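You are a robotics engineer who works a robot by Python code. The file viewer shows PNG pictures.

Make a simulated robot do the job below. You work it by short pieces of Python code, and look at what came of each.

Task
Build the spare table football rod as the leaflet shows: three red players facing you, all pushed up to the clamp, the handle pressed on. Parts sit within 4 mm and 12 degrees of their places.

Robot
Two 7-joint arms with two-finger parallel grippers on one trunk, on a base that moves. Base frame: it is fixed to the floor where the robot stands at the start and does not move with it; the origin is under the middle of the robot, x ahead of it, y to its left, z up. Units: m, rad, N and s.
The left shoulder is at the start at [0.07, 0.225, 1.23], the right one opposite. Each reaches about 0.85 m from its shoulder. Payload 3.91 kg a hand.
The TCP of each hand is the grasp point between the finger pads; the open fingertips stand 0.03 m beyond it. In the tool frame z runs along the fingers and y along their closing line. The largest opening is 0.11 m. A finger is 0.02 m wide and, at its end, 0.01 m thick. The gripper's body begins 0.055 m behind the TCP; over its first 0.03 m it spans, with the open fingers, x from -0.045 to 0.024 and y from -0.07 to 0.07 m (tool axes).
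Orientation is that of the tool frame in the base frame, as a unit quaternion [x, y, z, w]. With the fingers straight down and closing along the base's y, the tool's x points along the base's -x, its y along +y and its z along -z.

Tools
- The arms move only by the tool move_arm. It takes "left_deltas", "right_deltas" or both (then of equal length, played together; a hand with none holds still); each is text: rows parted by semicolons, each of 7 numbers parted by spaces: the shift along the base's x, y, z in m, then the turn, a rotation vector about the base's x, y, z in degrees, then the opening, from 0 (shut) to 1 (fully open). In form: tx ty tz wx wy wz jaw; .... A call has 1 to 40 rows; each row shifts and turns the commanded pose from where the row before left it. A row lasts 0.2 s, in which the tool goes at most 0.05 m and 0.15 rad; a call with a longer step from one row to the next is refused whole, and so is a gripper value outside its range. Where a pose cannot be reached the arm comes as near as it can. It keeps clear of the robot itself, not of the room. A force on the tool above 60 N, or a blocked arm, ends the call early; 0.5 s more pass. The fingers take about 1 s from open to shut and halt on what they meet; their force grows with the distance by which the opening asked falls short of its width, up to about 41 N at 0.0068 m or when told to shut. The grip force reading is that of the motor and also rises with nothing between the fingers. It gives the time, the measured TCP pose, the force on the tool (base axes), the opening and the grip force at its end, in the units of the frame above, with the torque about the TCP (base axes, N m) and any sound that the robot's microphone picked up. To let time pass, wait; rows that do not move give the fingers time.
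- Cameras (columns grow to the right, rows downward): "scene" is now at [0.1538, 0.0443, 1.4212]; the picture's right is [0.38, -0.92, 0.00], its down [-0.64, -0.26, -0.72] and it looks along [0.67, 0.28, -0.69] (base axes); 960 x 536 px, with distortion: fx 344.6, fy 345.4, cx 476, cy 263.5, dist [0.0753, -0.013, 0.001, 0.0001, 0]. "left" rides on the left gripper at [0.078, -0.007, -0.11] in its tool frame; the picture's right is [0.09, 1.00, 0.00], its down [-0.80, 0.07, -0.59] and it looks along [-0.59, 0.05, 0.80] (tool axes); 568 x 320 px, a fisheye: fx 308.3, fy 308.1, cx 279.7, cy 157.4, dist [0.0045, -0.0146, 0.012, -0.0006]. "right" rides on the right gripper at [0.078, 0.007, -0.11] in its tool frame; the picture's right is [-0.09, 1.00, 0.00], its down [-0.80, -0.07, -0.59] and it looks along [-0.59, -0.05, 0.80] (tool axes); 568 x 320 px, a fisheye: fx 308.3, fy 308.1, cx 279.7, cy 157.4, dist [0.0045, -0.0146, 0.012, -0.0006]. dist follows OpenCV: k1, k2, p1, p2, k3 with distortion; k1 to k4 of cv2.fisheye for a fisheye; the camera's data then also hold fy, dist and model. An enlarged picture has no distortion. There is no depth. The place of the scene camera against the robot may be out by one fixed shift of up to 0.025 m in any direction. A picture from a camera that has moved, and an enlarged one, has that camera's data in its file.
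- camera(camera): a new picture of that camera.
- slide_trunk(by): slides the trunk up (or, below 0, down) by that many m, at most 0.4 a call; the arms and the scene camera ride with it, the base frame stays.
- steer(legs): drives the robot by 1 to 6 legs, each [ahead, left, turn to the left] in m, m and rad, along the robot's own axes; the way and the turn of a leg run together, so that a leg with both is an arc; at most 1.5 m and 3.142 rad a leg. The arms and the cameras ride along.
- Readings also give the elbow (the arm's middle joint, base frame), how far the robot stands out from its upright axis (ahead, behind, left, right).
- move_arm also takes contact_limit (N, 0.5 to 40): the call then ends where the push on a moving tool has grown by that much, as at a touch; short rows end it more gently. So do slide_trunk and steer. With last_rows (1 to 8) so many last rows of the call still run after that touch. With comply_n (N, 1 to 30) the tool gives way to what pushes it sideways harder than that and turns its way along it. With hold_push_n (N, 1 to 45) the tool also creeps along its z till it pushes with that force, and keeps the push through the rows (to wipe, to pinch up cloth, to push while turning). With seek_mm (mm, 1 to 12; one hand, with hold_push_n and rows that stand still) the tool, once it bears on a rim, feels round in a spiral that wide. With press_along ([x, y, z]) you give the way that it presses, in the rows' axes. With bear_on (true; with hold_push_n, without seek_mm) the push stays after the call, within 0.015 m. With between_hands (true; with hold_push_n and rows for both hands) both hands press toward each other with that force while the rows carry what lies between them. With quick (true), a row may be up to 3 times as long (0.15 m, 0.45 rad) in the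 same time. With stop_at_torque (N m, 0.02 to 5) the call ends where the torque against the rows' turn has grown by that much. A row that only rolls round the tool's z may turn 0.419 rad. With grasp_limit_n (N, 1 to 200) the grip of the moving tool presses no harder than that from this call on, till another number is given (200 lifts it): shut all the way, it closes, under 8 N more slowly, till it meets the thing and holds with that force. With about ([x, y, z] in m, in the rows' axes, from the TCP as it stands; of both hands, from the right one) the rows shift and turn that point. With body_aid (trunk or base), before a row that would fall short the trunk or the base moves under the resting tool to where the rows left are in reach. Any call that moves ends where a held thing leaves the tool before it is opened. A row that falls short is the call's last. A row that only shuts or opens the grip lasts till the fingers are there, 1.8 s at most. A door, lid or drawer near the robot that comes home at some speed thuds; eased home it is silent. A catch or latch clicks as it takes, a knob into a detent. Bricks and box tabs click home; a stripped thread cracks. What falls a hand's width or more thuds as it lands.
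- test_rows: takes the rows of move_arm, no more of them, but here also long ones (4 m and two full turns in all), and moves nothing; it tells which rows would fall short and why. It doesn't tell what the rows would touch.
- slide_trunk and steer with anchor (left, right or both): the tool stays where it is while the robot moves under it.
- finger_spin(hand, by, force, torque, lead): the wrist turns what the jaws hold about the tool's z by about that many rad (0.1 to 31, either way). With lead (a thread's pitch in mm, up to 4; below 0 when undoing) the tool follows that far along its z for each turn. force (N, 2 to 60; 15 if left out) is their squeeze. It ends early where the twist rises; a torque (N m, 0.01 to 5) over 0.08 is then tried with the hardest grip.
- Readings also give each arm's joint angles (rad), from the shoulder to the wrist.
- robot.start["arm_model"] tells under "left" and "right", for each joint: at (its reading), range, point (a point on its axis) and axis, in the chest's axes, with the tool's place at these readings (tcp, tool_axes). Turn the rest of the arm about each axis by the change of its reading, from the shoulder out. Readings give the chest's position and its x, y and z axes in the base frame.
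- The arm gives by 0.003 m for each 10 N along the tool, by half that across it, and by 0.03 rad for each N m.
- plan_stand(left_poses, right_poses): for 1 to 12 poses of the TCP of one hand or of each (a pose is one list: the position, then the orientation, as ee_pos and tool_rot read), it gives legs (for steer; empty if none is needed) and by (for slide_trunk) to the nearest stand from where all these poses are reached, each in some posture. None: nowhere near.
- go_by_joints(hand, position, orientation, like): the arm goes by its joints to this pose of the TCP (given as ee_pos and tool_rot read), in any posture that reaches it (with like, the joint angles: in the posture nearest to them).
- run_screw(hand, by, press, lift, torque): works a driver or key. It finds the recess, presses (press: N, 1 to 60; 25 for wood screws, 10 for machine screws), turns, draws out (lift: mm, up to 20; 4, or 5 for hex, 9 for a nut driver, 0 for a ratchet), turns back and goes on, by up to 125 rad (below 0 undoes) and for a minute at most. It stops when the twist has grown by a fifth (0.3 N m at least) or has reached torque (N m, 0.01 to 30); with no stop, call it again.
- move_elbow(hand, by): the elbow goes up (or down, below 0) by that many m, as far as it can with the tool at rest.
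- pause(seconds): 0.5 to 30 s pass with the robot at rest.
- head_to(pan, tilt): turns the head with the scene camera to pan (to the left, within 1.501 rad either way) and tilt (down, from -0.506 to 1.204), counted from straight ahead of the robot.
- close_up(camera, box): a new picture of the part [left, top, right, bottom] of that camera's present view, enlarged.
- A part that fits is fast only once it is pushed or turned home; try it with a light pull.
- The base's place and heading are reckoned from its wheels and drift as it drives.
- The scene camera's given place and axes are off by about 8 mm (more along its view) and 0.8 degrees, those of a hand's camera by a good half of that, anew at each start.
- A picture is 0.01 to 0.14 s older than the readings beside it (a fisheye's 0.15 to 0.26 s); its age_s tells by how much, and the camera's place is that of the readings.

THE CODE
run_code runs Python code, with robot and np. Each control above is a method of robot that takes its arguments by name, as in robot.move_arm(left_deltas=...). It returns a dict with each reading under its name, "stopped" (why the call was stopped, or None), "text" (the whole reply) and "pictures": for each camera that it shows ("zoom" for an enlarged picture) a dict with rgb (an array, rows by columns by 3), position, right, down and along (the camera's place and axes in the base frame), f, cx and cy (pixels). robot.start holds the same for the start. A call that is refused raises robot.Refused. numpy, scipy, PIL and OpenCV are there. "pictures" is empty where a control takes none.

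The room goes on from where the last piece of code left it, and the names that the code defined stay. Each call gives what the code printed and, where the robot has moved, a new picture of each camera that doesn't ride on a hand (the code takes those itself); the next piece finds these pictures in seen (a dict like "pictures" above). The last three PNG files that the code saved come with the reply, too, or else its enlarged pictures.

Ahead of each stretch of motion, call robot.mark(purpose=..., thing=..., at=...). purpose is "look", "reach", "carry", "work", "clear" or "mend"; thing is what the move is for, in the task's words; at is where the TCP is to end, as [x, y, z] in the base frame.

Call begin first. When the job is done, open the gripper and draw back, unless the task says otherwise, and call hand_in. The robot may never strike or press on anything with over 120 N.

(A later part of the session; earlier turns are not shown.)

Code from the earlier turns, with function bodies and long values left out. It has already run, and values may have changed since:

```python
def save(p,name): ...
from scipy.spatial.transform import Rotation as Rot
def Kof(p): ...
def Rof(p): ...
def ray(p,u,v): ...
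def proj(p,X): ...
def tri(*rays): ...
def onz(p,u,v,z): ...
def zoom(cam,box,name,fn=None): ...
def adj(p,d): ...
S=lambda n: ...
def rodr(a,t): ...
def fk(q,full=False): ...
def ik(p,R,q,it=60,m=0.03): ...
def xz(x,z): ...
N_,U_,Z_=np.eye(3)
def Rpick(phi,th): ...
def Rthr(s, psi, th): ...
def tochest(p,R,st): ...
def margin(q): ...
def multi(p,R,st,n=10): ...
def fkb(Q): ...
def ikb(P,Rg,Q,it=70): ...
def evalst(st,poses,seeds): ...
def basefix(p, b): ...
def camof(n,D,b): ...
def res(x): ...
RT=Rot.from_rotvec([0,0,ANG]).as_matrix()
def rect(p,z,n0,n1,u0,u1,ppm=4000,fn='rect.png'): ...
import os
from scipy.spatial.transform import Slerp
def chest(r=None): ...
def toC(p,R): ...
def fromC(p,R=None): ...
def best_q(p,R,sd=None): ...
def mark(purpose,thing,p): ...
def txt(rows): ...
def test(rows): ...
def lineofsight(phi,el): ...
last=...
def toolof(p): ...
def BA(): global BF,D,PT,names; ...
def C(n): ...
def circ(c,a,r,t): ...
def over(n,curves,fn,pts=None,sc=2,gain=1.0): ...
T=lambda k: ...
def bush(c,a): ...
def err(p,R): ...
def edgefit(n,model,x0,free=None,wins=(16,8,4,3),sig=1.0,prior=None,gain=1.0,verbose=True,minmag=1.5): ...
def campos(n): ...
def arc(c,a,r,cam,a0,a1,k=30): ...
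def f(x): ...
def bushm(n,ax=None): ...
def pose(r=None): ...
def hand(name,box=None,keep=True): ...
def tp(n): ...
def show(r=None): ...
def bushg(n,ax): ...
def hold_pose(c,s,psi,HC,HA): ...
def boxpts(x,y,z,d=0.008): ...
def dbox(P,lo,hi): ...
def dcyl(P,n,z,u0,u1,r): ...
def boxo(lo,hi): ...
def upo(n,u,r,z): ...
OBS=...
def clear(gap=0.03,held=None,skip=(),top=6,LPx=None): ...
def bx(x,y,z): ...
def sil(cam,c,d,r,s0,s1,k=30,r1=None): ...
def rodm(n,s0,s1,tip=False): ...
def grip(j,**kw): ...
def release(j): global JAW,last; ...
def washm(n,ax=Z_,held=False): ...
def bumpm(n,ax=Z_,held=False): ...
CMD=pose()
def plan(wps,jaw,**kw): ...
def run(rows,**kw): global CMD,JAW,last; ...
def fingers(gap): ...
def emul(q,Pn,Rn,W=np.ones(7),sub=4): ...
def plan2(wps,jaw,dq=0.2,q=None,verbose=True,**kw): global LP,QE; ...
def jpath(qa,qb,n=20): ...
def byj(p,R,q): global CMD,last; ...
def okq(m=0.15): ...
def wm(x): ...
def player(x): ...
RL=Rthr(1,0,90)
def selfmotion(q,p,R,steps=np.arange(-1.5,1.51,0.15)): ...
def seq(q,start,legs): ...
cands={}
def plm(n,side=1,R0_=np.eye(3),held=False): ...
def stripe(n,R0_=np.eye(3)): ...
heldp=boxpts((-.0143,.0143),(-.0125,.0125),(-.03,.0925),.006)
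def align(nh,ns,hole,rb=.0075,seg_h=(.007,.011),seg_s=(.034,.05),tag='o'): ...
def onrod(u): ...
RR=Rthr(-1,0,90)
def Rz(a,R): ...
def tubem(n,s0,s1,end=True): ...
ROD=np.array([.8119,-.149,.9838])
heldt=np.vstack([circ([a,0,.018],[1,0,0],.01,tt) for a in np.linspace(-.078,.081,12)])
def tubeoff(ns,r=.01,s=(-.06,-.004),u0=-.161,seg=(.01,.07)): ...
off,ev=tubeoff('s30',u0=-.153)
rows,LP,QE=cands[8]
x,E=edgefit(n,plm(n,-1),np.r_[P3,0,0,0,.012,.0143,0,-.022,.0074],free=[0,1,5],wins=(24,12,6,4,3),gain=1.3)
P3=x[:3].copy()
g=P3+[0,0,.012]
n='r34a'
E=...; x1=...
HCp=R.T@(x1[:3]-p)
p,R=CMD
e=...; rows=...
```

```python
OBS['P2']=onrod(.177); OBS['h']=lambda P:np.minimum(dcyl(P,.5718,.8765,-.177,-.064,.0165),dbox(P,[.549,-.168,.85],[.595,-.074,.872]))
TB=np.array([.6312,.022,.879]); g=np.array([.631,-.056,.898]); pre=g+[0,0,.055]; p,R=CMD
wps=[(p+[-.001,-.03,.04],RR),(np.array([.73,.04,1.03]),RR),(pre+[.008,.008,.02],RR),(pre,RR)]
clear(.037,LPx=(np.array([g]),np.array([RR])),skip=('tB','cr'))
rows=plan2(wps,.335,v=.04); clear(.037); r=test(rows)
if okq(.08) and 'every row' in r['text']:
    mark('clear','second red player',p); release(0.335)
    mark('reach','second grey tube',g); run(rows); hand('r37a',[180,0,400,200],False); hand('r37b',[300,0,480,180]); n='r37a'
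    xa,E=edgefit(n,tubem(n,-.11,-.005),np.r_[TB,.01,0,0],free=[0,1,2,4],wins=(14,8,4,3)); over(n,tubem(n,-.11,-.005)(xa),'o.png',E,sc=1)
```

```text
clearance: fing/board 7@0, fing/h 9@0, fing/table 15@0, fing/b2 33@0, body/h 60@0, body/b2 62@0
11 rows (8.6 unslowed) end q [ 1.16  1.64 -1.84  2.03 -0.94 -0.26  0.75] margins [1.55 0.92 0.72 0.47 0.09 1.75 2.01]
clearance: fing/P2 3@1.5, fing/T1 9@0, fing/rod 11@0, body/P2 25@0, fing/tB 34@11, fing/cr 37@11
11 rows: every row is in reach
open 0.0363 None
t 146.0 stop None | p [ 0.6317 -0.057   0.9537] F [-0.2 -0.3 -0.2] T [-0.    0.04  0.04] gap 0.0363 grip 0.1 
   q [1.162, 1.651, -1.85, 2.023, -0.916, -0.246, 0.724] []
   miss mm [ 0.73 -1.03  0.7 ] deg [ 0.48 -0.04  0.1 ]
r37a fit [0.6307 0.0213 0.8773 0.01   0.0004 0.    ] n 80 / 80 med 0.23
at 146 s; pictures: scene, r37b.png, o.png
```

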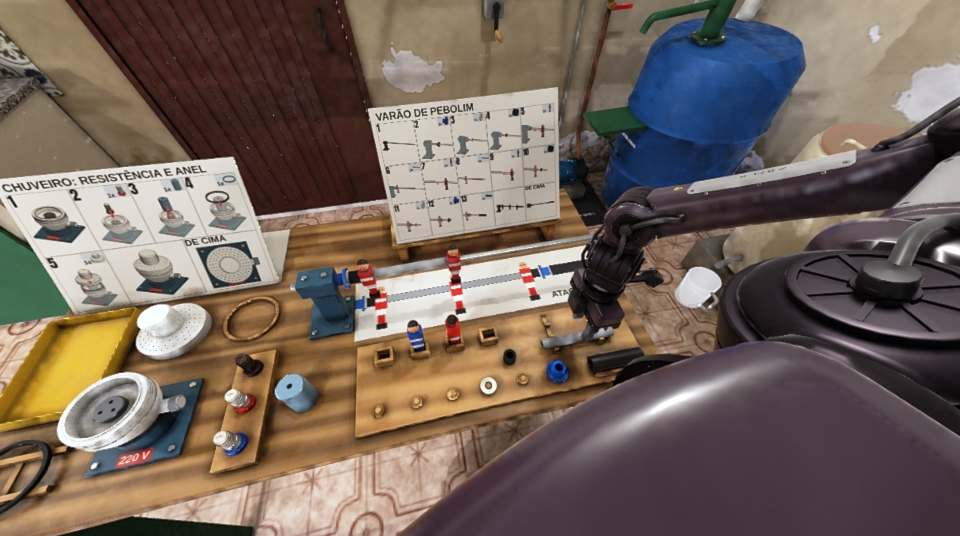

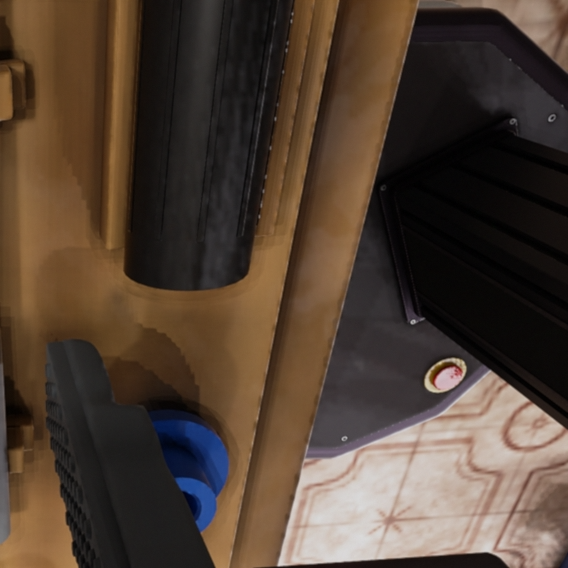

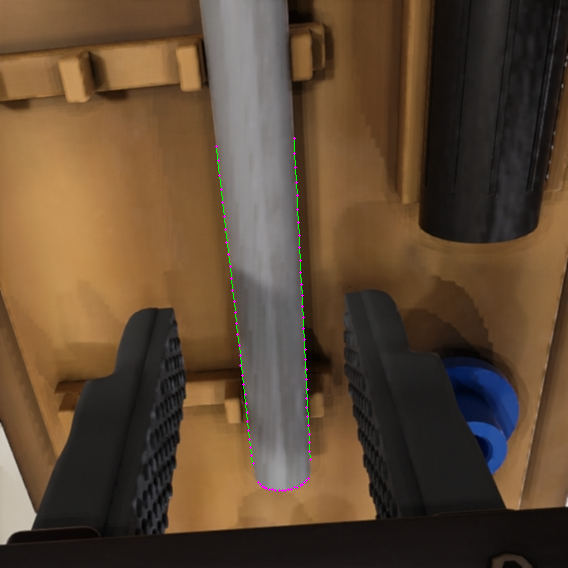

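```python
xh_,_=edgefit('r37a',tubem('r37a',-.06,-.005),np.r_[.572,-.064,.8765,.0163,0,0],free=[0,1,3,4],wins=(14,8,4,3)); HND=xh_
g=np.array([.6303,-.056,.897]); rows=plan2([(g,RR)],0.335,v=0.016); test(rows); run(rows); grip(0,grasp_limit_n=25)
hand('r38a',[180,0,400,200],False); n='r38a'; p,R=tp(n)
xa,E=edgefit(n,tubem(n,-.135,-.10,False),np.r_[TB,.01,0,0],free=[0,2],wins=(14,8,4,3)); hz=p[2]-xa[2]; print(hz,xa[0]-p[0])
if abs(hz-.0185)<.003 and .016<last['right_finger_gap']<.021:
    OBS.pop('tB'); ROD=np.array([.8118,-.149,.984]); pt=ROD+[0,-.012-.078,hz]; p,R=CMD
    wps=[(p+[0,0,.04],RR),(np.array([.735,pt[1]+.03,.985]),RR),(pt+[-.018,-.016,0],RR),(pt,RR)]
    rows=plan2(wps,0.0,v=.035); clear(0.02,heldt,skip=('board','table','cr'),top=6); r=test(rows)
    if 'every row' in r['text'] and okq(0.12):
        mark('carry','second grey tube',pt); run(rows); zoom('scene',[570,205,670,265],'s39'); os.remove('s39.png'); off,ev=tubeoff('s39',u0=-.16)
        pm,_=pose(); dr=(ROD-pm+[0,0,hz])*[1,0,1]; print('rod - part by reading',dr*1e3,dr@ev*1e3)
```

```text
r37a fit [ 0.5715 -0.0626  0.8765  0.016   0.0011  0.    ] n 62 / 80 med 0.25
6 rows (3.5 unslowed) end q [ 1.08  1.5  -1.93  1.88 -0.75 -0.27  0.72] margins [1.81 0.95 0.63 0.51 0.56 1.74 2.25]
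6 rows: every row is in reach
t 147.7 stop None | p [ 0.6293 -0.0559  0.8982] F [0.1 0.5 0.1] T [-0.01 -0.01  0.01] gap 0.0363 grip 0.0 
   q [1.059, 1.518, -1.92, 1.888, -0.733, -0.26, 0.702] []
   miss mm [-1.    0.13  1.2 ] deg [ 0.48 -0.04  0.1 ]
t 148.8 stop None | p [ 0.6302 -0.0563  0.8971] F [ 0.5  0.4 -0.1] T [-0.   -0.08  0.02] gap 0.0185 grip 22.9 
   q [1.059, 1.52, -1.918, 1.89, -0.735, -0.258, 0.702] []
   miss mm [-0.07 -0.34  0.1 ] deg [ 0.48 -0.04  0.1 ]
r38a fit [0.6304 0.022  0.8777 0.01   0.     0.    ] n 60 / 60 med 0.24
0.019431085068946086 0.0001223057314699849
12 rows (9.5 unslowed) end q [ 1.26  1.43 -1.68  1.04 -1.18  0.17  0.09] margins [1.71 0.88 0.67 0.54 0.28 1.73 2.28]
clearance: held/rod 12@12, fing/h 16@0, held/h 26@0, held/b2 26@0, fing/b2 34@0, body/rod 47@6.5
12 rows: every row is in reach
t 152.1 stop None | p [ 0.8121 -0.2388  1.0028] F [-0.4  0.6 -0.1] T [0.01 0.01 0.  ] gap 0.0184 grip 22.4 
   q [1.215, 1.436, -1.634, 1.026, -1.185, 0.178, 0.07] []
   miss mm [ 0.27  0.25 -0.63] deg [0.57 0.03 0.1 ]
s39 fit [ 0.8118 -0.149   0.985   0.007   0.     -0.0062] n 60 / 60 med 0.21
s39 fit [ 0.8118 -0.16    0.9823  0.01    0.     -0.0051] n 60 / 60 med 0.25
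seen direction [0.7725 0.     0.635 ] part - rod mm -1.71 tilt deg 0.04
rod - part by reading [-0.2654  0.      0.6311] 0.19574505243578164
at 152 s; pictures: scene, o.png
```

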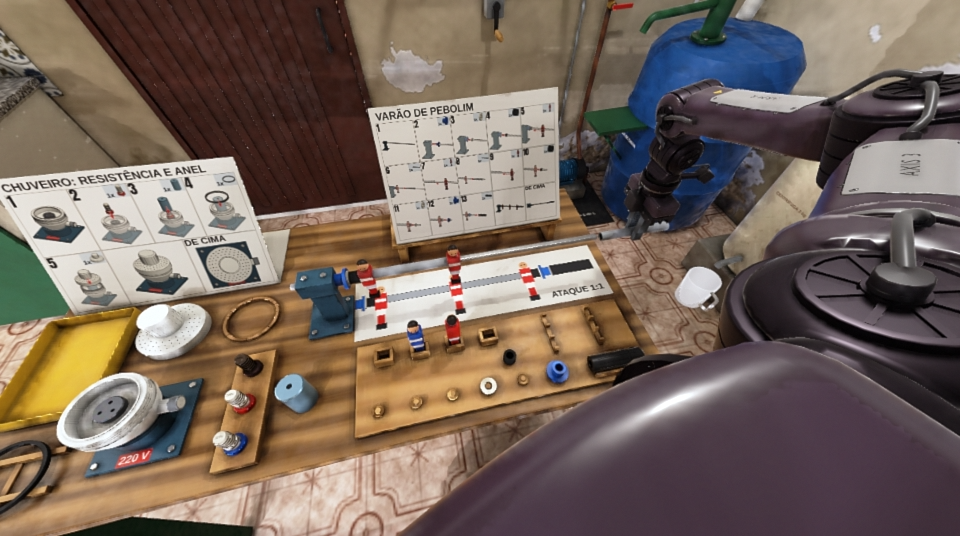

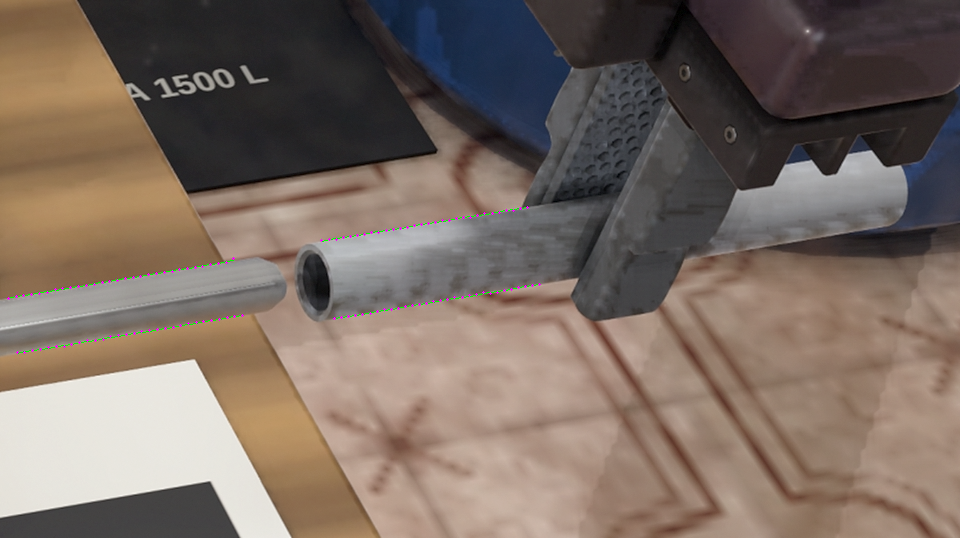

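```python
p,R=CMD; d=np.array([.0008,0,.0011]); e=p+d+.075*U_
mark('carry','second grey tube',[e[0],.085,e[2]]); run(plan2([(p+d+.007*U_,R),(e,R)],0.0,v=0.008,ease=False,blend=0),contact_limit=12)
if last['stopped'] is None and np.linalg.norm(last['right_wrist_force'])<8:
    F=RT.T@np.array(last['right_wrist_force']); e=np.array([e[0]+F[0]*.00015-.0005,.070,e[2]+F[2]*.0003-.0003])
    rows=plan2([(e,R)],0.0,v=0.02); test(rows); run(rows)
    if last['stopped'] is None and np.linalg.norm(last['right_wrist_force'])<9:
        e=e+0.027*U_; mark('work','push the second tube up to the player',[e[0],.085,e[2]]); run(plan2([(e,R)],0.0,v=0.003,ease=False),contact_limit=8)
zoom('scene',[400,215,580,315],'s40')
```

```text
10 rows (9.4 unslowed) end q [ 1.24  1.42 -1.6   1.25 -1.21  0.06  0.29] margins [1.73 1.13 0.94 1.03 0.26 1.86 2.71]
t 155.5 stop None | p [ 0.8127 -0.1634  1.0046] F [-0.  -0.7 -1.9] T [-0.04  0.01  0.02] gap 0.0184 grip 22.0 
   q [1.215, 1.429, -1.581, 1.246, -1.208, 0.072, 0.276] []
   miss mm [0.14 0.58 0.07] deg [ 0.48 -0.04  0.1 ]
14 rows (11.7 unslowed) end q [ 1.26  1.04 -1.53  1.41 -1.32 -0.12  0.8 ] margins [1.7  1.16 0.99 1.09 0.14 1.89 2.2 ]
14 rows: every row is in reach
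t 159.4 stop None | p [0.8107 0.0712 1.0036] F [-0.2 -0.1 -0.6] T [ 0.02 -0.01  0.  ] gap 0.0184 grip 21.8 
   q [1.246, 1.061, -1.515, 1.426, -1.312, -0.117, 0.791] []
   miss mm [-1.43  1.24 -0.06] deg [ 0.56 -0.13  0.1 ]
9 rows (9.0 unslowed) end q [ 1.26  0.98 -1.52  1.39 -1.34 -0.13  0.84] margins [1.71 1.38 1.05 1.11 0.13 1.87 2.16]
t 161.6 stop stopped in row 8 (right hand): the force on the tool changed by as much as was asked; the commanded pose now lies on the row's line, as far along as the tool got | p [0.8116 0.083  1.002 ] F [-1.1 -3.3  1.5] T [-0.06  0.03 -0.03] gap 0.0184 grip 21.4 
   q [1.246, 1.021, -1.508, 1.408, -1.326, -0.127, 0.813] []
   rebased; clock: 161.6
at 162 s; pictures: scene, s40.png
```

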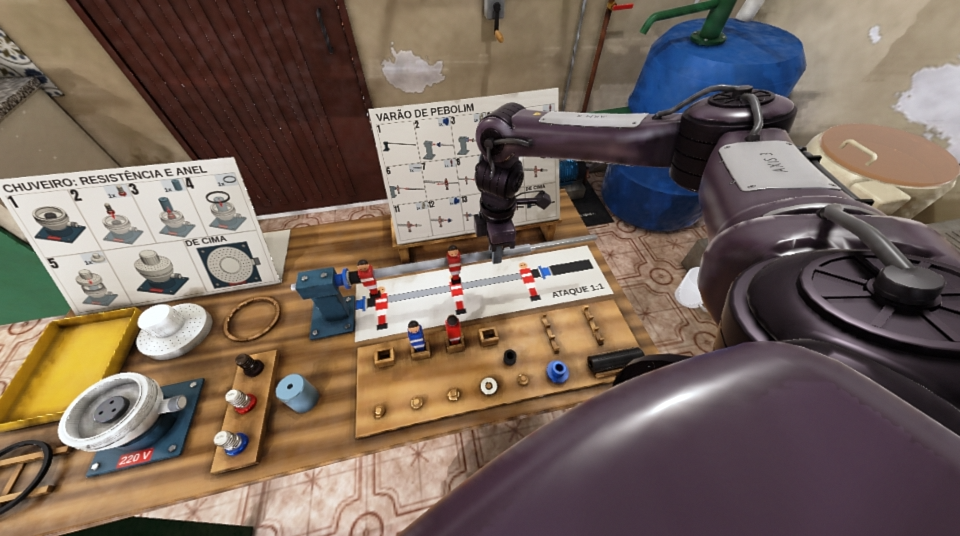

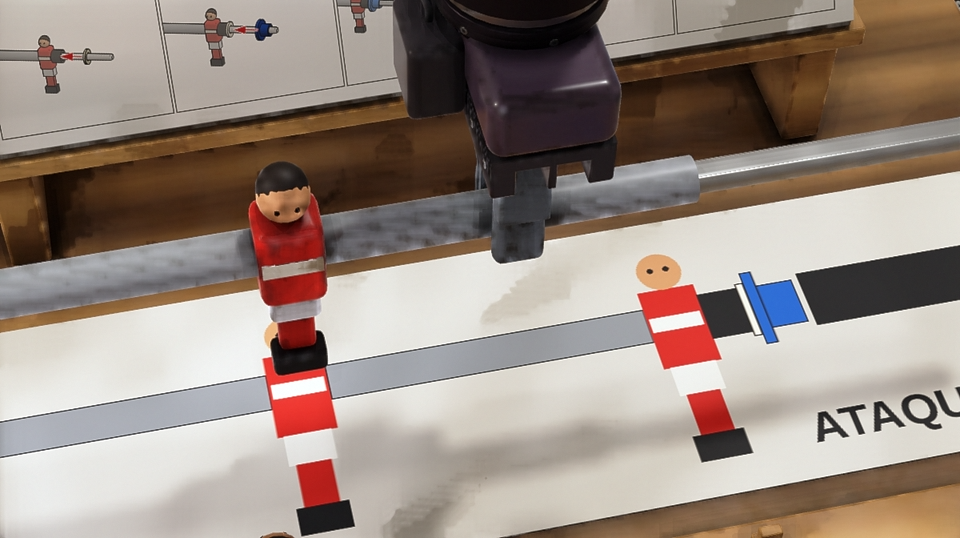

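```python
OBS['T2']=lambda P:dcyl(P,ROD[0],ROD[2],.003,.162,.01)
P2=np.array([.6757,.2033,.9383]); g=P2+[0,0,.012]; pre=P2+[0,0,.085]; p,R=CMD
wps=[(p+[0,0,.033],Rthr(-1,4,90)),(np.array([.735,.14,1.04]),Rthr(-1,8,90)),(pre+[.006,-.004,.012],RR),(pre,RR)]
rows=plan2(wps,.38,v=.035); clear(.042); r=test(rows); ok=okq(.07); ROWS=rows
pt=ROD+[0,-.028,.012]
carry=[(g+[0,0,.045],RR),(np.array([.70,.10,1.005]),Rz(35,RR)),(np.array([.725,-.10,1.005]),Rz(135,RR)),(pt+[-.035,-.012,.001],Rz(175,RR)),(pt,RL)]
qa=QE[-1]; plan2([(g,RR)],0,start=(pre,RR),q=qa); plan2(carry,0,start=(g,RR),q=QE[-1],w=.145); clear(0.025,heldp,skip=('board','table','sock','p2'),top=8); plan2([(pt+.168*U_,RL)],0,start=(pt,RL),q=QE[-1])
if ok and 'every row' in r['text']:
    mark('clear','second grey tube',p); release(0.38)
    mark('reach','third red player',g); run(ROWS)
    hand('r41a',[225,10,335,130],False); n='r41a'
    x,E=edgefit(n,plm(n,-1),np.r_[P2,0,0,0,.012,.0143,0,-.022,.0074],free=[0,1,5],wins=(24,12,6,4,3),gain=1.3); over(n,plm(n,-1)(x),'o.png',E,gain=1.3,sc=1)
```

```text
9 rows (6.4 unslowed) end q [ 1.23  0.86 -1.5   1.84 -1.45 -0.26  1.4 ] margins [ 1.68  1.26  1.07  0.66 -0.    1.69  1.6 ]
clearance: fing/p2 10@9, fing/T2 10@1, fing/rod 13@1, fing/P2 26@4, body/P2 45@0, body/leaf 48@0
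9 rows: every row is in reach
2 rows (1.8 unslowed) end q [ 1.12  0.81 -1.57  1.7  -1.28 -0.35  1.28] margins [1.79 1.21 1.   0.74 0.1  1.66 1.66]
26 rows (23.1 unslowed) end q [ 1.24  1.41 -1.65  1.2  -1.17  0.09 -2.89] margins [1.72 0.97 0.91 0.63 0.09 1.68 0.12]
clearance: held/rod 14@26, fing/rod 18@22, held/cr 26@19, body/pB 27@0, held/pB 47@0, body/leaf 48@26, body/P2 49@4, fing/pB 52@0
7 rows (4.2 unslowed) end q [ 1.27  1.2  -1.61  1.41 -1.24 -0.06 -2.49] margins [1.7  1.16 0.92 1.1  0.22 1.93 0.16]
at 162 s; pictures: scene
```

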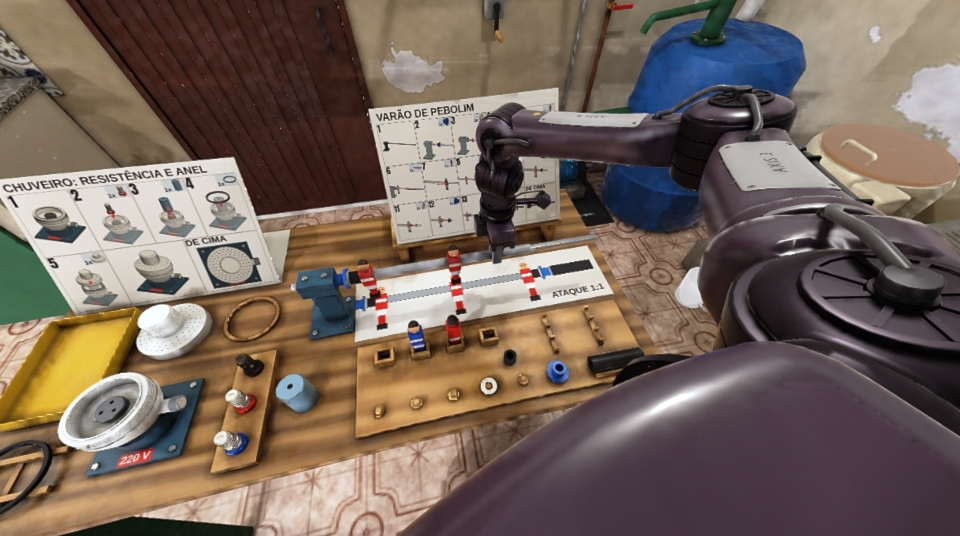

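```python
pre=np.array([P2[0],.158,.972])
wps=[(p+[0,0,.031],Rthr(-1,4,90)),(np.array([.755,.10,1.03]),Rthr(-1,8,90)),(pre+[.008,-.02,.015],RR),(pre,RR)]
rows=plan2(wps,.38,v=.035); clear(.042); r=test(rows); ok=okq(.06)
if ok and 'every row' in r['text']:
    mark('clear','second grey tube',p); release(0.38)
    mark('reach','third red player',g); run(rows)
    hand('r41a',[225,70,345,200],False); n='r41a'
    x,E=edgefit(n,plm(n,-1),np.r_[P2,0,0,0,.012,.0143,0,-.022,.0074],free=[0,1,5,9],wins=(24,12,6,4,3),gain=1.3); over(n,plm(n,-1)(x),'o.png',E,gain=1.3,sc=1)
```

```text
8 rows (5.9 unslowed) end q [ 1.13  0.97 -1.55  1.83 -1.29 -0.32  1.25] margins [1.7  1.38 1.02 0.66 0.13 1.69 1.75]
clearance: fing/T2 8@1.5, fing/rod 11@1.5, fing/p2 22@8, body/P2 40@5, body/p2 43@8, body/leaf 48@0
8 rows: every row is in reach
open 0.041 None
t 164.7 stop None | p [0.6741 0.1616 0.9742] F [0.4 0.2 0.1] T [0.03 0.04 0.  ] gap 0.041 grip 0.1 
   q [1.122, 0.983, -1.543, 1.847, -1.283, -0.337, 1.26] []
   miss mm [-1.61  3.62  2.2 ] deg [ 0.44 -0.53 -0.22]
r41a fit [ 0.6764  0.2038  0.9383  0.      0.      0.0026  0.012   0.0143  0.     -0.0224  0.0074] n 110 / 133 med 0.31
at 165 s; pictures: scene, o.png
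```

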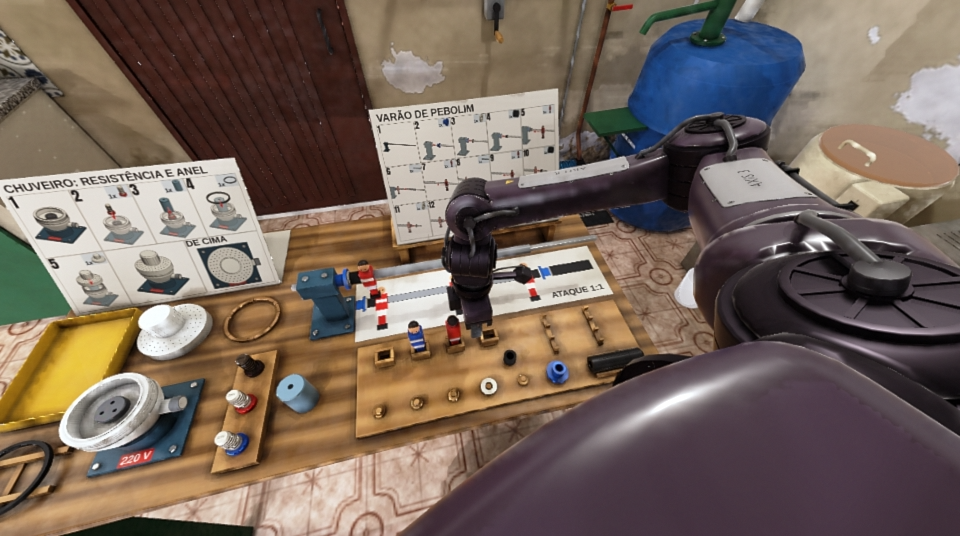

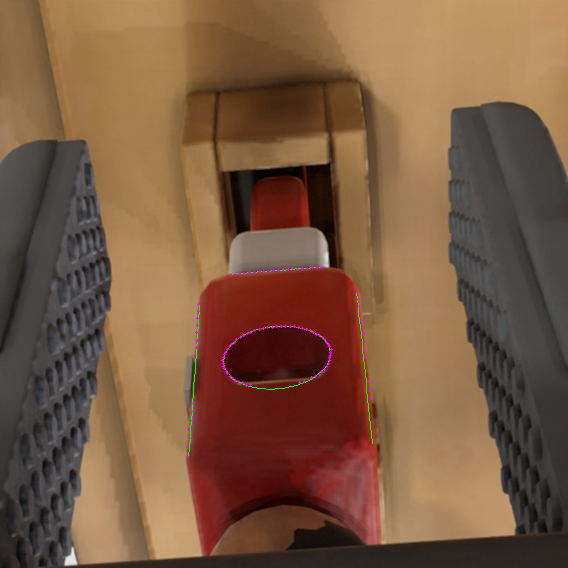

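```python
pm,Rm_=pose(); CMD=(pm-np.array([-.0007,.0015,.0007]),Rm_)
P2=x[:3].copy(); g=P2+[0,0,.012]
rows=plan2([(g,RR)],0.38,v=0.014); clear(.041,top=3); test(rows); run(rows); grip(0,grasp_limit_n=30)
hand('r42a',[225,60,345,200],False); n='r42a'; p,R=tp(n)
x1,E=edgefit(n,plm(n,-1,held=True),np.r_[p[0],P2[1],.9383,0,0,0,.012,.0143,0,-.022,.0074],free=[0,1,2],wins=(16,8,4,3),gain=1.3); HCp=R.T@(x1[:3]-p); print(HCp,p[2]-.9383)
if abs(HCp[1])<.001 and abs(HCp[2]-.012)<.003:
    OBS.pop('p2'); hz=0.5*(HCp[2]+p[2]-.9383)-.0003; print(hz)
    pt=ROD+[0,-.013-.0143-HCp[0],hz]; p,R=CMD
    carry=[(p+[0,0,.045],RR),(np.array([.70,.10,1.005]),Rz(35,RR)),(np.array([.725,-.10,1.005]),Rz(135,RR)),(pt+[-.035,-.014,.001],Rz(175,RR)),(pt,RL)]
    rows=plan2(carry,0.0,w=.145); clear(0.025,heldp,skip=('board','table','sock'),top=6); r=test(rows)
    if 'every row' in r['text'] and okq(0.08):
        mark('carry','third red player',pt); run(rows); zoom('scene',[565,205,635,265],'s43'); os.remove('s43.png')
        hand('r43a',[195,0,375,180],False); n='r43a'; p,R=tp(n)
        x1,E2=edgefit(n,plm(n,held=True),np.r_[p+R@HCp,0,0,0,.012,.0143,0,-.022,.0074],free=[0,1,2],wins=(8,4,3),gain=1.3)
        d=align('r43a','s43',x1[:3]+.0143*U_,seg_h=(.008,.03),seg_s=(.01,.06))
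```

```text
6 rows (3.5 unslowed) end q [ 1.11  0.81 -1.56  1.69 -1.28 -0.35  1.28] margins [1.85 1.21 1.   0.7  0.18 1.66 1.73]
clearance: fing/p2 4@2.5, body/p2 21@6, body/pB 27@6
6 rows: every row is in reach
t 167.1 stop None | p [0.6761 0.2047 0.9504] F [-0.6  0.5  0.4] T [-0.03 -0.01  0.02] gap 0.041 grip 0.0 
   q [1.103, 0.815, -1.555, 1.7, -1.278, -0.356, 1.274] []
   miss mm [-0.23  0.88  0.1 ] deg [-0.07  0.09  0.1 ]
t 168.7 stop None | p [0.6767 0.2046 0.9495] F [ 0.1  0.1 -0.1] T [-0.02  0.02  0.03] gap 0.0245 grip 23.3 
   q [1.105, 0.812, -1.553, 1.695, -1.285, -0.353, 1.274] []
   miss mm [ 0.38  0.87 -0.8 ] deg [-0.4   0.12  0.1 ]
r42a fit [ 0.6768  0.2032  0.938   0.      0.      0.      0.012   0.0143  0.     -0.022   0.0074] n 81 / 93 med 0.24
[ 0.0014 -0.0001  0.0115] 0.011200000000000099
0.01103051181314032
26 rows (23.1 unslowed) end q [ 1.22  1.41 -1.63  1.2  -1.17  0.09 -2.89] margins [1.75 0.97 0.93 0.62 0.08 1.67 0.12]
clearance: held/rod 14@26, fing/rod 19@22, held/cr 26@19, body/pB 27@0, held/pB 47@0, body/leaf 48@26
26 rows: every row is in reach
t 175.0 stop None | p [ 0.8132 -0.1774  0.9957] F [-0.2  0.2  0.2] T [-0.04 -0.    0.02] gap 0.0245 grip 22.9 
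   q [1.339, 1.412, -1.782, 1.203, -1.138, 0.12, -2.876] []
   miss mm [1.4  0.25 0.67] deg [ 0.07 -0.09  0.26]
r43a fit [ 0.813  -0.1766  0.9827  0.      0.      0.      0.012   0.0143  0.     -0.022   0.0074] n 76 / 93 med 0.33
r43a fit [ 0.811 -0.149  0.984  0.007  0.     0.   ] n 60 / 60 med 0.72
s43 fit [ 0.811  -0.149   0.9856  0.007   0.      0.    ] n 60 / 60 med 0.31
s43 fit [ 0.813  -0.1596  0.9843] n 63 / 73 med 0.25
rod - bore mm [-1.9346  0.      1.2922]
at 175 s; pictures: scene, o1.png, o2.png
```

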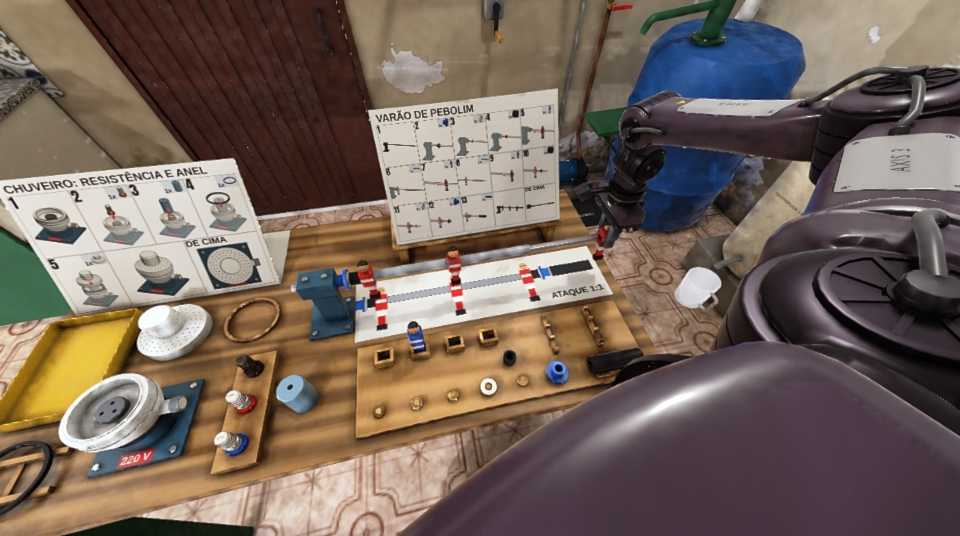

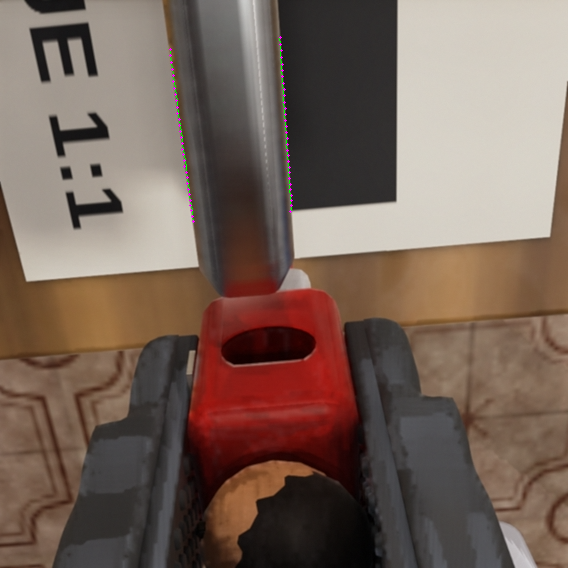

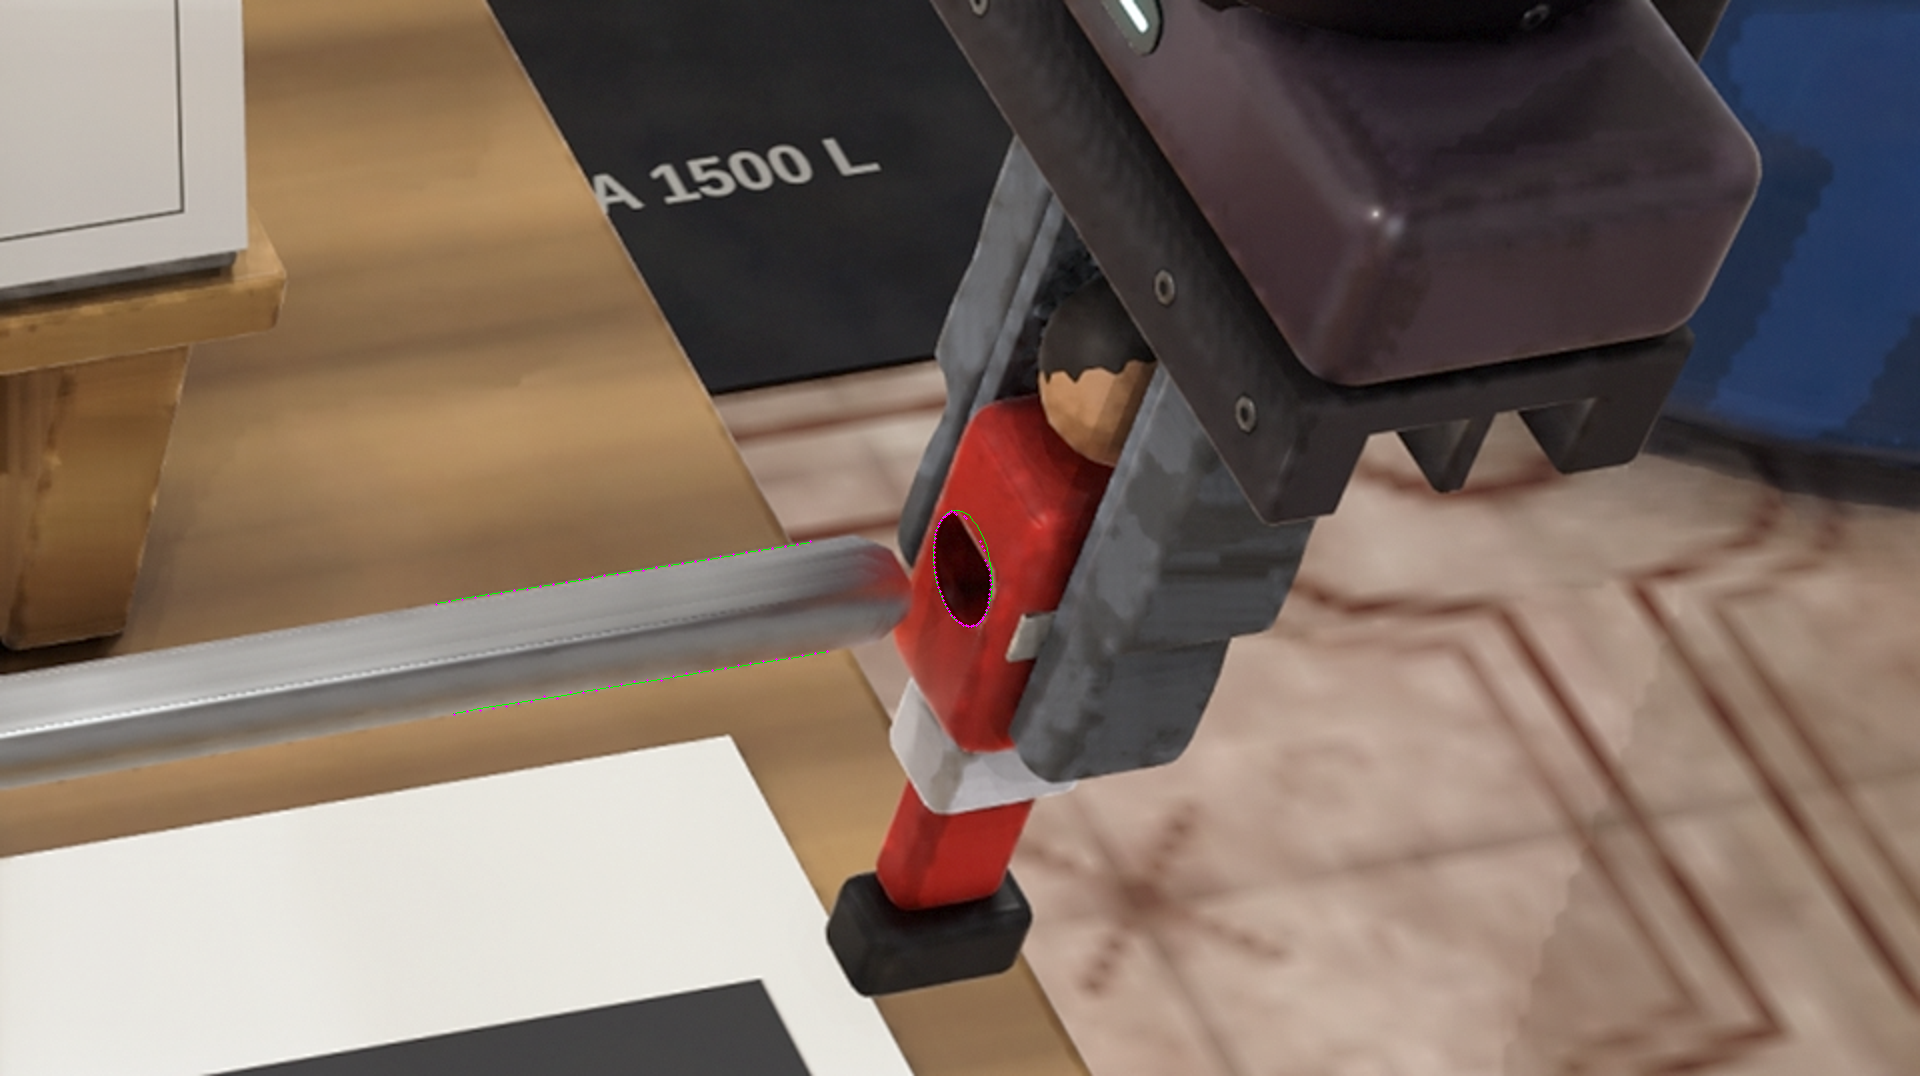

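```python
p,R=CMD; d=np.array([-.0013,0,.0013]); e=p+d+.048*U_
mark('carry','third red player',[e[0],-.012,e[2]]); run(plan2([(p+d+.007*U_,R),(e,R)],0.0,v=0.009,ease=False,blend=0),contact_limit=14)
if last['stopped'] is None and np.linalg.norm(last['right_wrist_force'])<8:
    F=RT.T@np.array(last['right_wrist_force']); e=np.array([e[0]+F[0]*.00015,-.027,e[2]+F[2]*.0003])
    rows=plan2([(e,R)],0.0,v=0.02); test(rows); run(rows)
    if last['stopped'] is None and np.linalg.norm(last['right_wrist_force'])<9:
        e=e+0.027*U_; mark('work','push the third player up to the tube',[e[0],-.012,e[2]]); run(plan2([(e,R)],0.0,v=0.003,ease=False),contact_limit=8)
zoom('scene',[430,205,610,305],'s44'); hand('r44a',[195,0,375,180])
```

```text
6 rows (5.4 unslowed) end q [ 1.35  1.38 -1.76  1.31 -1.16  0.06 -2.75] margins [1.62 1.15 0.79 1.2  0.3  1.9  0.15]
t 177.3 stop None | p [ 0.8119 -0.1271  0.9948] F [ 2.5 -0.9  1.1] T [-0.01 -0.06 -0.02] gap 0.0245 grip 23.5 
   q [1.335, 1.388, -1.752, 1.319, -1.154, 0.058, -2.749] []
   miss mm [ 1.42  2.62 -1.53] deg [-0.1  -0.23  0.26]
8 rows (5.1 unslowed) end q [ 1.35  1.24 -1.72  1.42 -1.2  -0.02 -2.51] margins [1.62 1.19 0.82 1.09 0.26 1.96 0.28]
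8 rows: every row is in reach
t 179.2 stop None | p [ 0.8107 -0.0255  0.9956] F [ 2.2  0.4 -0.7] T [-0.01 -0.02 -0.02] gap 0.0245 grip 23.2 
   q [1.358, 1.246, -1.745, 1.433, -1.182, -0.019, -2.506] []
   miss mm [-0.15  1.53 -1.06] deg [ 0.06 -0.25  0.26]
9 rows (9.0 unslowed) end q [ 1.36  1.18 -1.74  1.43 -1.2  -0.03 -2.44] margins [1.61 1.34 0.82 1.08 0.26 1.98 0.51]
t 181.5 stop stopped in row 9 (right hand): the force on the tool changed by as much as was asked; the commanded pose now lies on the row's line, as far along as the tool got | p [ 0.8117 -0.0092  0.9963] F [ 0.7 -4.  -1.1] T [0.04 0.   0.02] gap 0.0245 grip 23.4 
   q [1.356, 1.213, -1.735, 1.436, -1.196, -0.031, -2.471] []
   rebased; clock: 181.5
at 182 s; pictures: scene, s44.png, r44a.png
```

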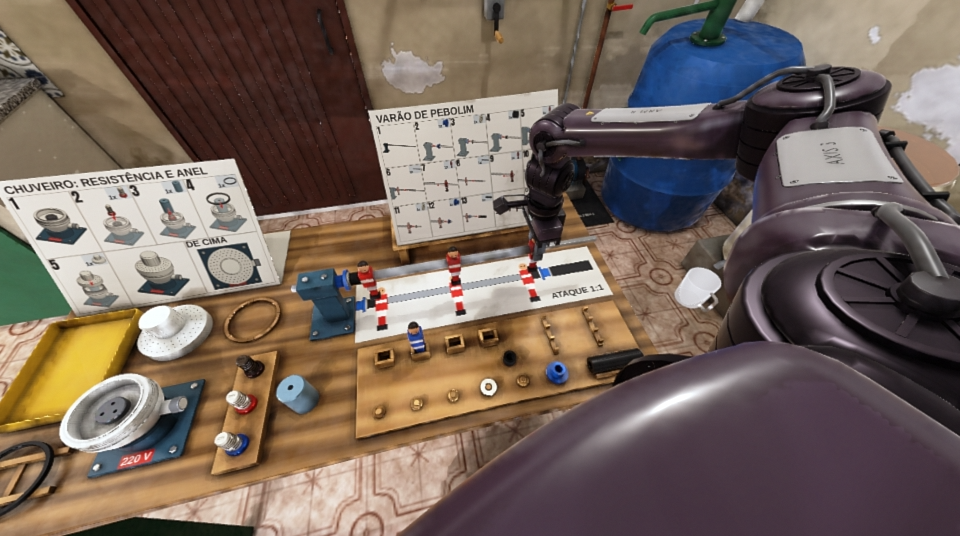

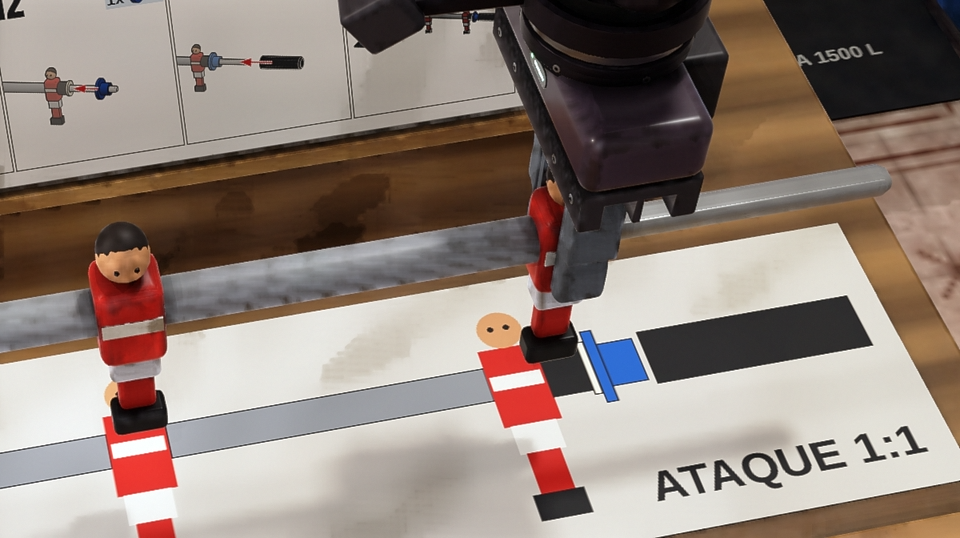

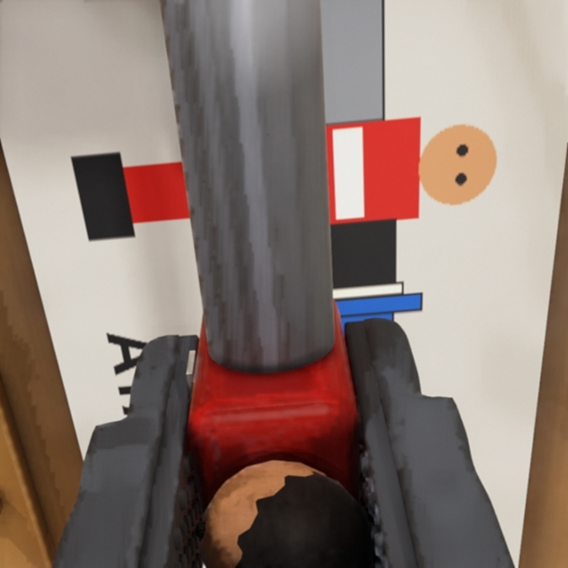

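```python
OBS['P3']=onrod(-.009); OBS['b2']=lambda P:np.minimum(dbox(P,[.558,-.006,.85],[.585,.02,.892]),dbox(P,[.549,-.015,.85],[.594,.029,.874]))
OBS['w2']=upo(.5717,.1515,.016,.872); OBS['k2']=upo(.6222,.094,.0135,.88); OBS['sock']=boxo([.659,.109,.85],[.697,.374,.881])
K2=np.array([.6222,.094,.879]); W2=np.array([.5717,.1515,.871]); B2=np.array([.5713,.007,.891])
sdA=[np.array([1.2,1.3,-1.7,1.7,a,b,c]) for a,b in[(-1,-.2),(-.3,.6),(0,-1.),(.8,-.5)] for c in(-1.7,0,1.5)]
for th in(40,50):
    for psi in(0,20,40):
        Rt=Rthr(-1,psi,th); q,m=best_q(ROD+[0,-.035,0]-.022*Rt[:,2],Rt,sdA); q2,m2=best_q(ROD+[0,.08,0]-.022*Rt[:,2],Rt,sdA); print('thread',th,psi,np.round(q,2),round(m,2),round(m2,2))
    for ph in(-90,-60,-30,0,30):
        Rp=Rpick(ph,th); s=''
        for nm,Pp in(('k2',K2),('w2',W2),('b2',B2)):
            q,m=best_q(Pp-.023*Rp[:,2]+[0,0,.04],Rp,sdA); s+=' %s %s %.2f'%(nm,np.round(q,1),m)
        print('pick',th,ph,s)
```

```text
thread 40 0 [ 0.92  1.28 -1.93  0.59 -0.    1.47  0.78] 0.53 0.83
thread 40 20 [ 0.23  1.43 -1.    0.85 -0.3   1.22  0.23] 0.79 1.03
thread 40 40 [-0.22  1.39 -0.81  0.89  0.64  1.07  0.64] 0.82 0.95
pick 40 -90  k2 [ 1.5  0.2 -2.4  1.6 -1.4  0.1  1.8] 0.09 w2 [ 1.5  0.  -2.4  1.6 -1.4  0.2  1.9] 0.10 b2 [ 1.5  0.5 -2.5  1.9 -1.4 -0.2  1.9] 0.07
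pick 40 -60  k2 [ 0.   0.7 -0.9  1.9 -0.  -1.9 -0.8] 0.09 w2 [ 1.5 -0.1 -2.5  1.7 -1.4 -0.1  1.8] 0.06 b2 [-0.1  1.  -0.9  2.2  0.3 -1.8 -0.8] 0.19
pick 40 -30  k2 [ 0.3  1.  -1.3  2.1 -0.1 -1.6 -0.8] 0.37 w2 [ 0.4  0.8 -1.5  2.   0.  -1.8 -0.8] 0.20 b2 [ 0.4  1.3 -1.5  2.3 -0.6 -1.6 -0.1] 0.25
pick 40 0  k2 [ 0.2  1.1 -1.6  2.1  1.1 -1.1 -2.2] 0.35 w2 [ 0.9  0.8 -2.   2.1 -0.8 -1.5 -0.1] 0.39 b2 [-0.4  1.3 -1.2  2.2  1.2 -0.8 -2.2] 0.27
pick 40 30  k2 [ 0.2  1.4 -1.5  2.2  0.6 -0.6 -2. ] 0.34 w2 [ 0.1  1.1 -1.6  2.2  0.8 -0.8 -2.3] 0.34 b2 [-0.   1.6 -1.6  2.2  0.8 -0.4 -2.1] 0.30
thread 50 0 [ 1.24  1.29 -2.08  0.68 -0.79  1.23  0.15] 0.48 0.65
thread 50 20 [ 0.61  1.59 -1.5   1.11 -0.1   0.96  0.43] 0.98 0.96
thread 50 40 [ 0.31  1.57 -1.53  1.14  0.69  0.73  0.65] 0.78 0.93
pick 50 -90  k2 [ 1.4  0.1 -2.5  1.4 -1.5  0.2  1.8] 0.00 w2 [ 1.4 -0.1 -2.5  1.3 -1.5  0.3  1.9] 0.00 b2 [ 1.5  0.3 -2.5  1.8 -1.4  0.   2. ] 0.03
pick 50 -60  k2 [ 0.2  0.7 -1.1  1.8 -0.  -2.  -0.7] -1.00 w2 [ 0.3  0.5 -1.2  1.8 -0.  -2.  -0.6] -1.00 b2 [-0.   1.  -1.1  2.1 -0.  -2.  -0.5] 0.03
pick 50 -30  k2 [ 0.6  0.9 -1.7  2.  -0.1 -1.8 -0.6] 0.21 w2 [ 0.5  0.7 -1.7  1.9 -0.1 -1.9 -0.6] 0.06 b2 [ 0.6  1.1 -1.8  2.2 -0.5 -1.8 -0.1] 0.22
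pick 50 0  k2 [-0.5  0.7 -0.8  2.1  1.2 -0.7 -2.7] 0.30 w2 [ 0.9  0.7 -2.1  2.  -0.8 -1.8 -0. ] 0.25 b2 [-0.8  1.  -0.8  2.2  1.2 -0.5 -2.4] 0.22
pick 50 30  k2 [ 0.   1.3 -1.5  2.1  0.9 -0.5 -2.2] 0.42 w2 [-0.2  1.  -1.3  2.1  1.  -0.5 -2.5] 0.43 b2 [-0.2  1.5 -1.5  2.1  1.1 -0.3 -2.2] 0.38
at 182 s; pictures: none, as the robot has not moved
```

```python
def mid(Ra,Rb,a): return Slerp([0,1],Rot.from_matrix([Ra,Rb]))(a).as_matrix()
def ringlegs(start,Pp,hz,Lp,th,ph,psi,uh,first=False):
    p,R=start; Rp=Rpick(ph,th); Rt=Rthr(-1,psi,th); g=Pp-hz*Z_-.023*Rp[:,2]; pre=g-.04*lineofsight(ph,75); HCt=Rp.T@(Pp-g)
    pt=ROD-(.012+Lp)*U_-Rt@HCt; ph_=np.array([pt[0],uh-Lp-(Rt@HCt)[1],pt[2]])
    if first: go=[(p+[-.001,-.03,.04],R),(np.array([.70,0.0,1.02]),mid(R,Rp,.5)),(pre+[0,0,.02],Rp),(pre,Rp)]
    else:
        d=-(R[:,2]-R[:,2][1]*U_); d/=np.linalg.norm(d)
        go=[(p+.04*d-.02*U_,R),(np.array([.69,-.03,1.02]),mid(R,Rp,.5)),(pre+[0,0,.02],Rp),(pre,Rp)]
    carry=[(g+[0,0,.04],Rp),(np.array([.70,-.1,1.0]),mid(Rp,Rt,.55)),(pt+[-.02,-.02,.005],Rt),(pt,Rt)]
    return [go,[(g,Rp)],carry,[(ph_,Rt)]]
res_=[]
for th in(35,42):
  for ph in(-15,5,25):
    for psi in(20,45):
        q=np.array(last['right_joint angles']); st=CMD; s=''
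        for i,(Pp,hz,Lp,uh) in enumerate(((K2,.004,.02,-.0235),(W2,-.003,.004,-.0435),(B2,.003,.024,-.0475))):
            lg=ringlegs(st,Pp,hz,Lp,th,ph,psi,uh,i==0); m,q,N=seq(q,st,lg); st=lg[-1][-1]; s+=' | %.2f j%d N%d'%(m.min(),m.argmin()+1,N)
        print(th,ph,psi,s,np.round(q,2))
```

```text
35 -15 20  | -1.71 j3 N63 | -2.58 j3 N54 | -2.98 j3 N66 [ 4.44  1.72 -5.55  1.14  0.56  0.96  0.92]
35 -15 45  | -0.79 j3 N58 | -1.48 j3 N63 | -1.51 j3 N53 [ 3.04  1.7  -4.06  1.23  0.58  0.84  0.46]
35 5 20  | 0.18 j5 N55 | -1.66 j3 N56 | -1.76 j3 N52 [ 3.44  1.66 -4.28  1.2   0.01  1.    0.52]
35 5 45  | -0.89 j3 N48 | -0.84 j3 N52 | -0.87 j3 N51 [ 2.5   1.86 -3.19  1.28 -0.03  0.89  0.02]
35 25 20  | 0.13 j3 N53 | -1.66 j3 N68 | -1.76 j3 N51 [ 3.47  1.66 -4.31  1.2   0.02  1.    0.53]
35 25 45  | -0.86 j3 N44 | -0.79 j3 N50 | -0.83 j3 N49 [ 2.51  1.91 -3.09  1.27 -0.22  0.89 -0.12]
42 -15 20  | 0.18 j5 N50 | -1.41 j3 N62 | -1.48 j3 N52 [ 3.1   1.59 -3.9   1.32 -0.1   0.84  0.47]
42 -15 45  | -0.57 j3 N47 | -0.50 j3 N47 | -3.33 j5 N66 [ 0.33  0.42 -4.8   0.88  4.37 -0.86 -1.07]
42 5 20  | -0.14 j3 N57 | -1.29 j3 N60 | -1.48 j3 N56 [ 3.1   1.59 -3.9   1.32 -0.1   0.84  0.47]
42 5 45  | -0.67 j3 N51 | -0.65 j5 N65 | -1.08 j3 N52 [ 2.27  1.88 -2.93  1.42 -0.09  0.7  -0.02]
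42 25 20  | -0.68 j3 N53 | -1.37 j3 N61 | -1.51 j3 N54 [ 3.15  1.59 -3.95  1.32 -0.1   0.84  0.47]
42 25 45  | -0.59 j3 N45 | -0.52 j3 N49 | -0.86 j3 N48 [ 2.3   1.92 -2.9   1.41 -0.18  0.7  -0.08]
at 182 s; pictures: none, as the robot has not moved
```

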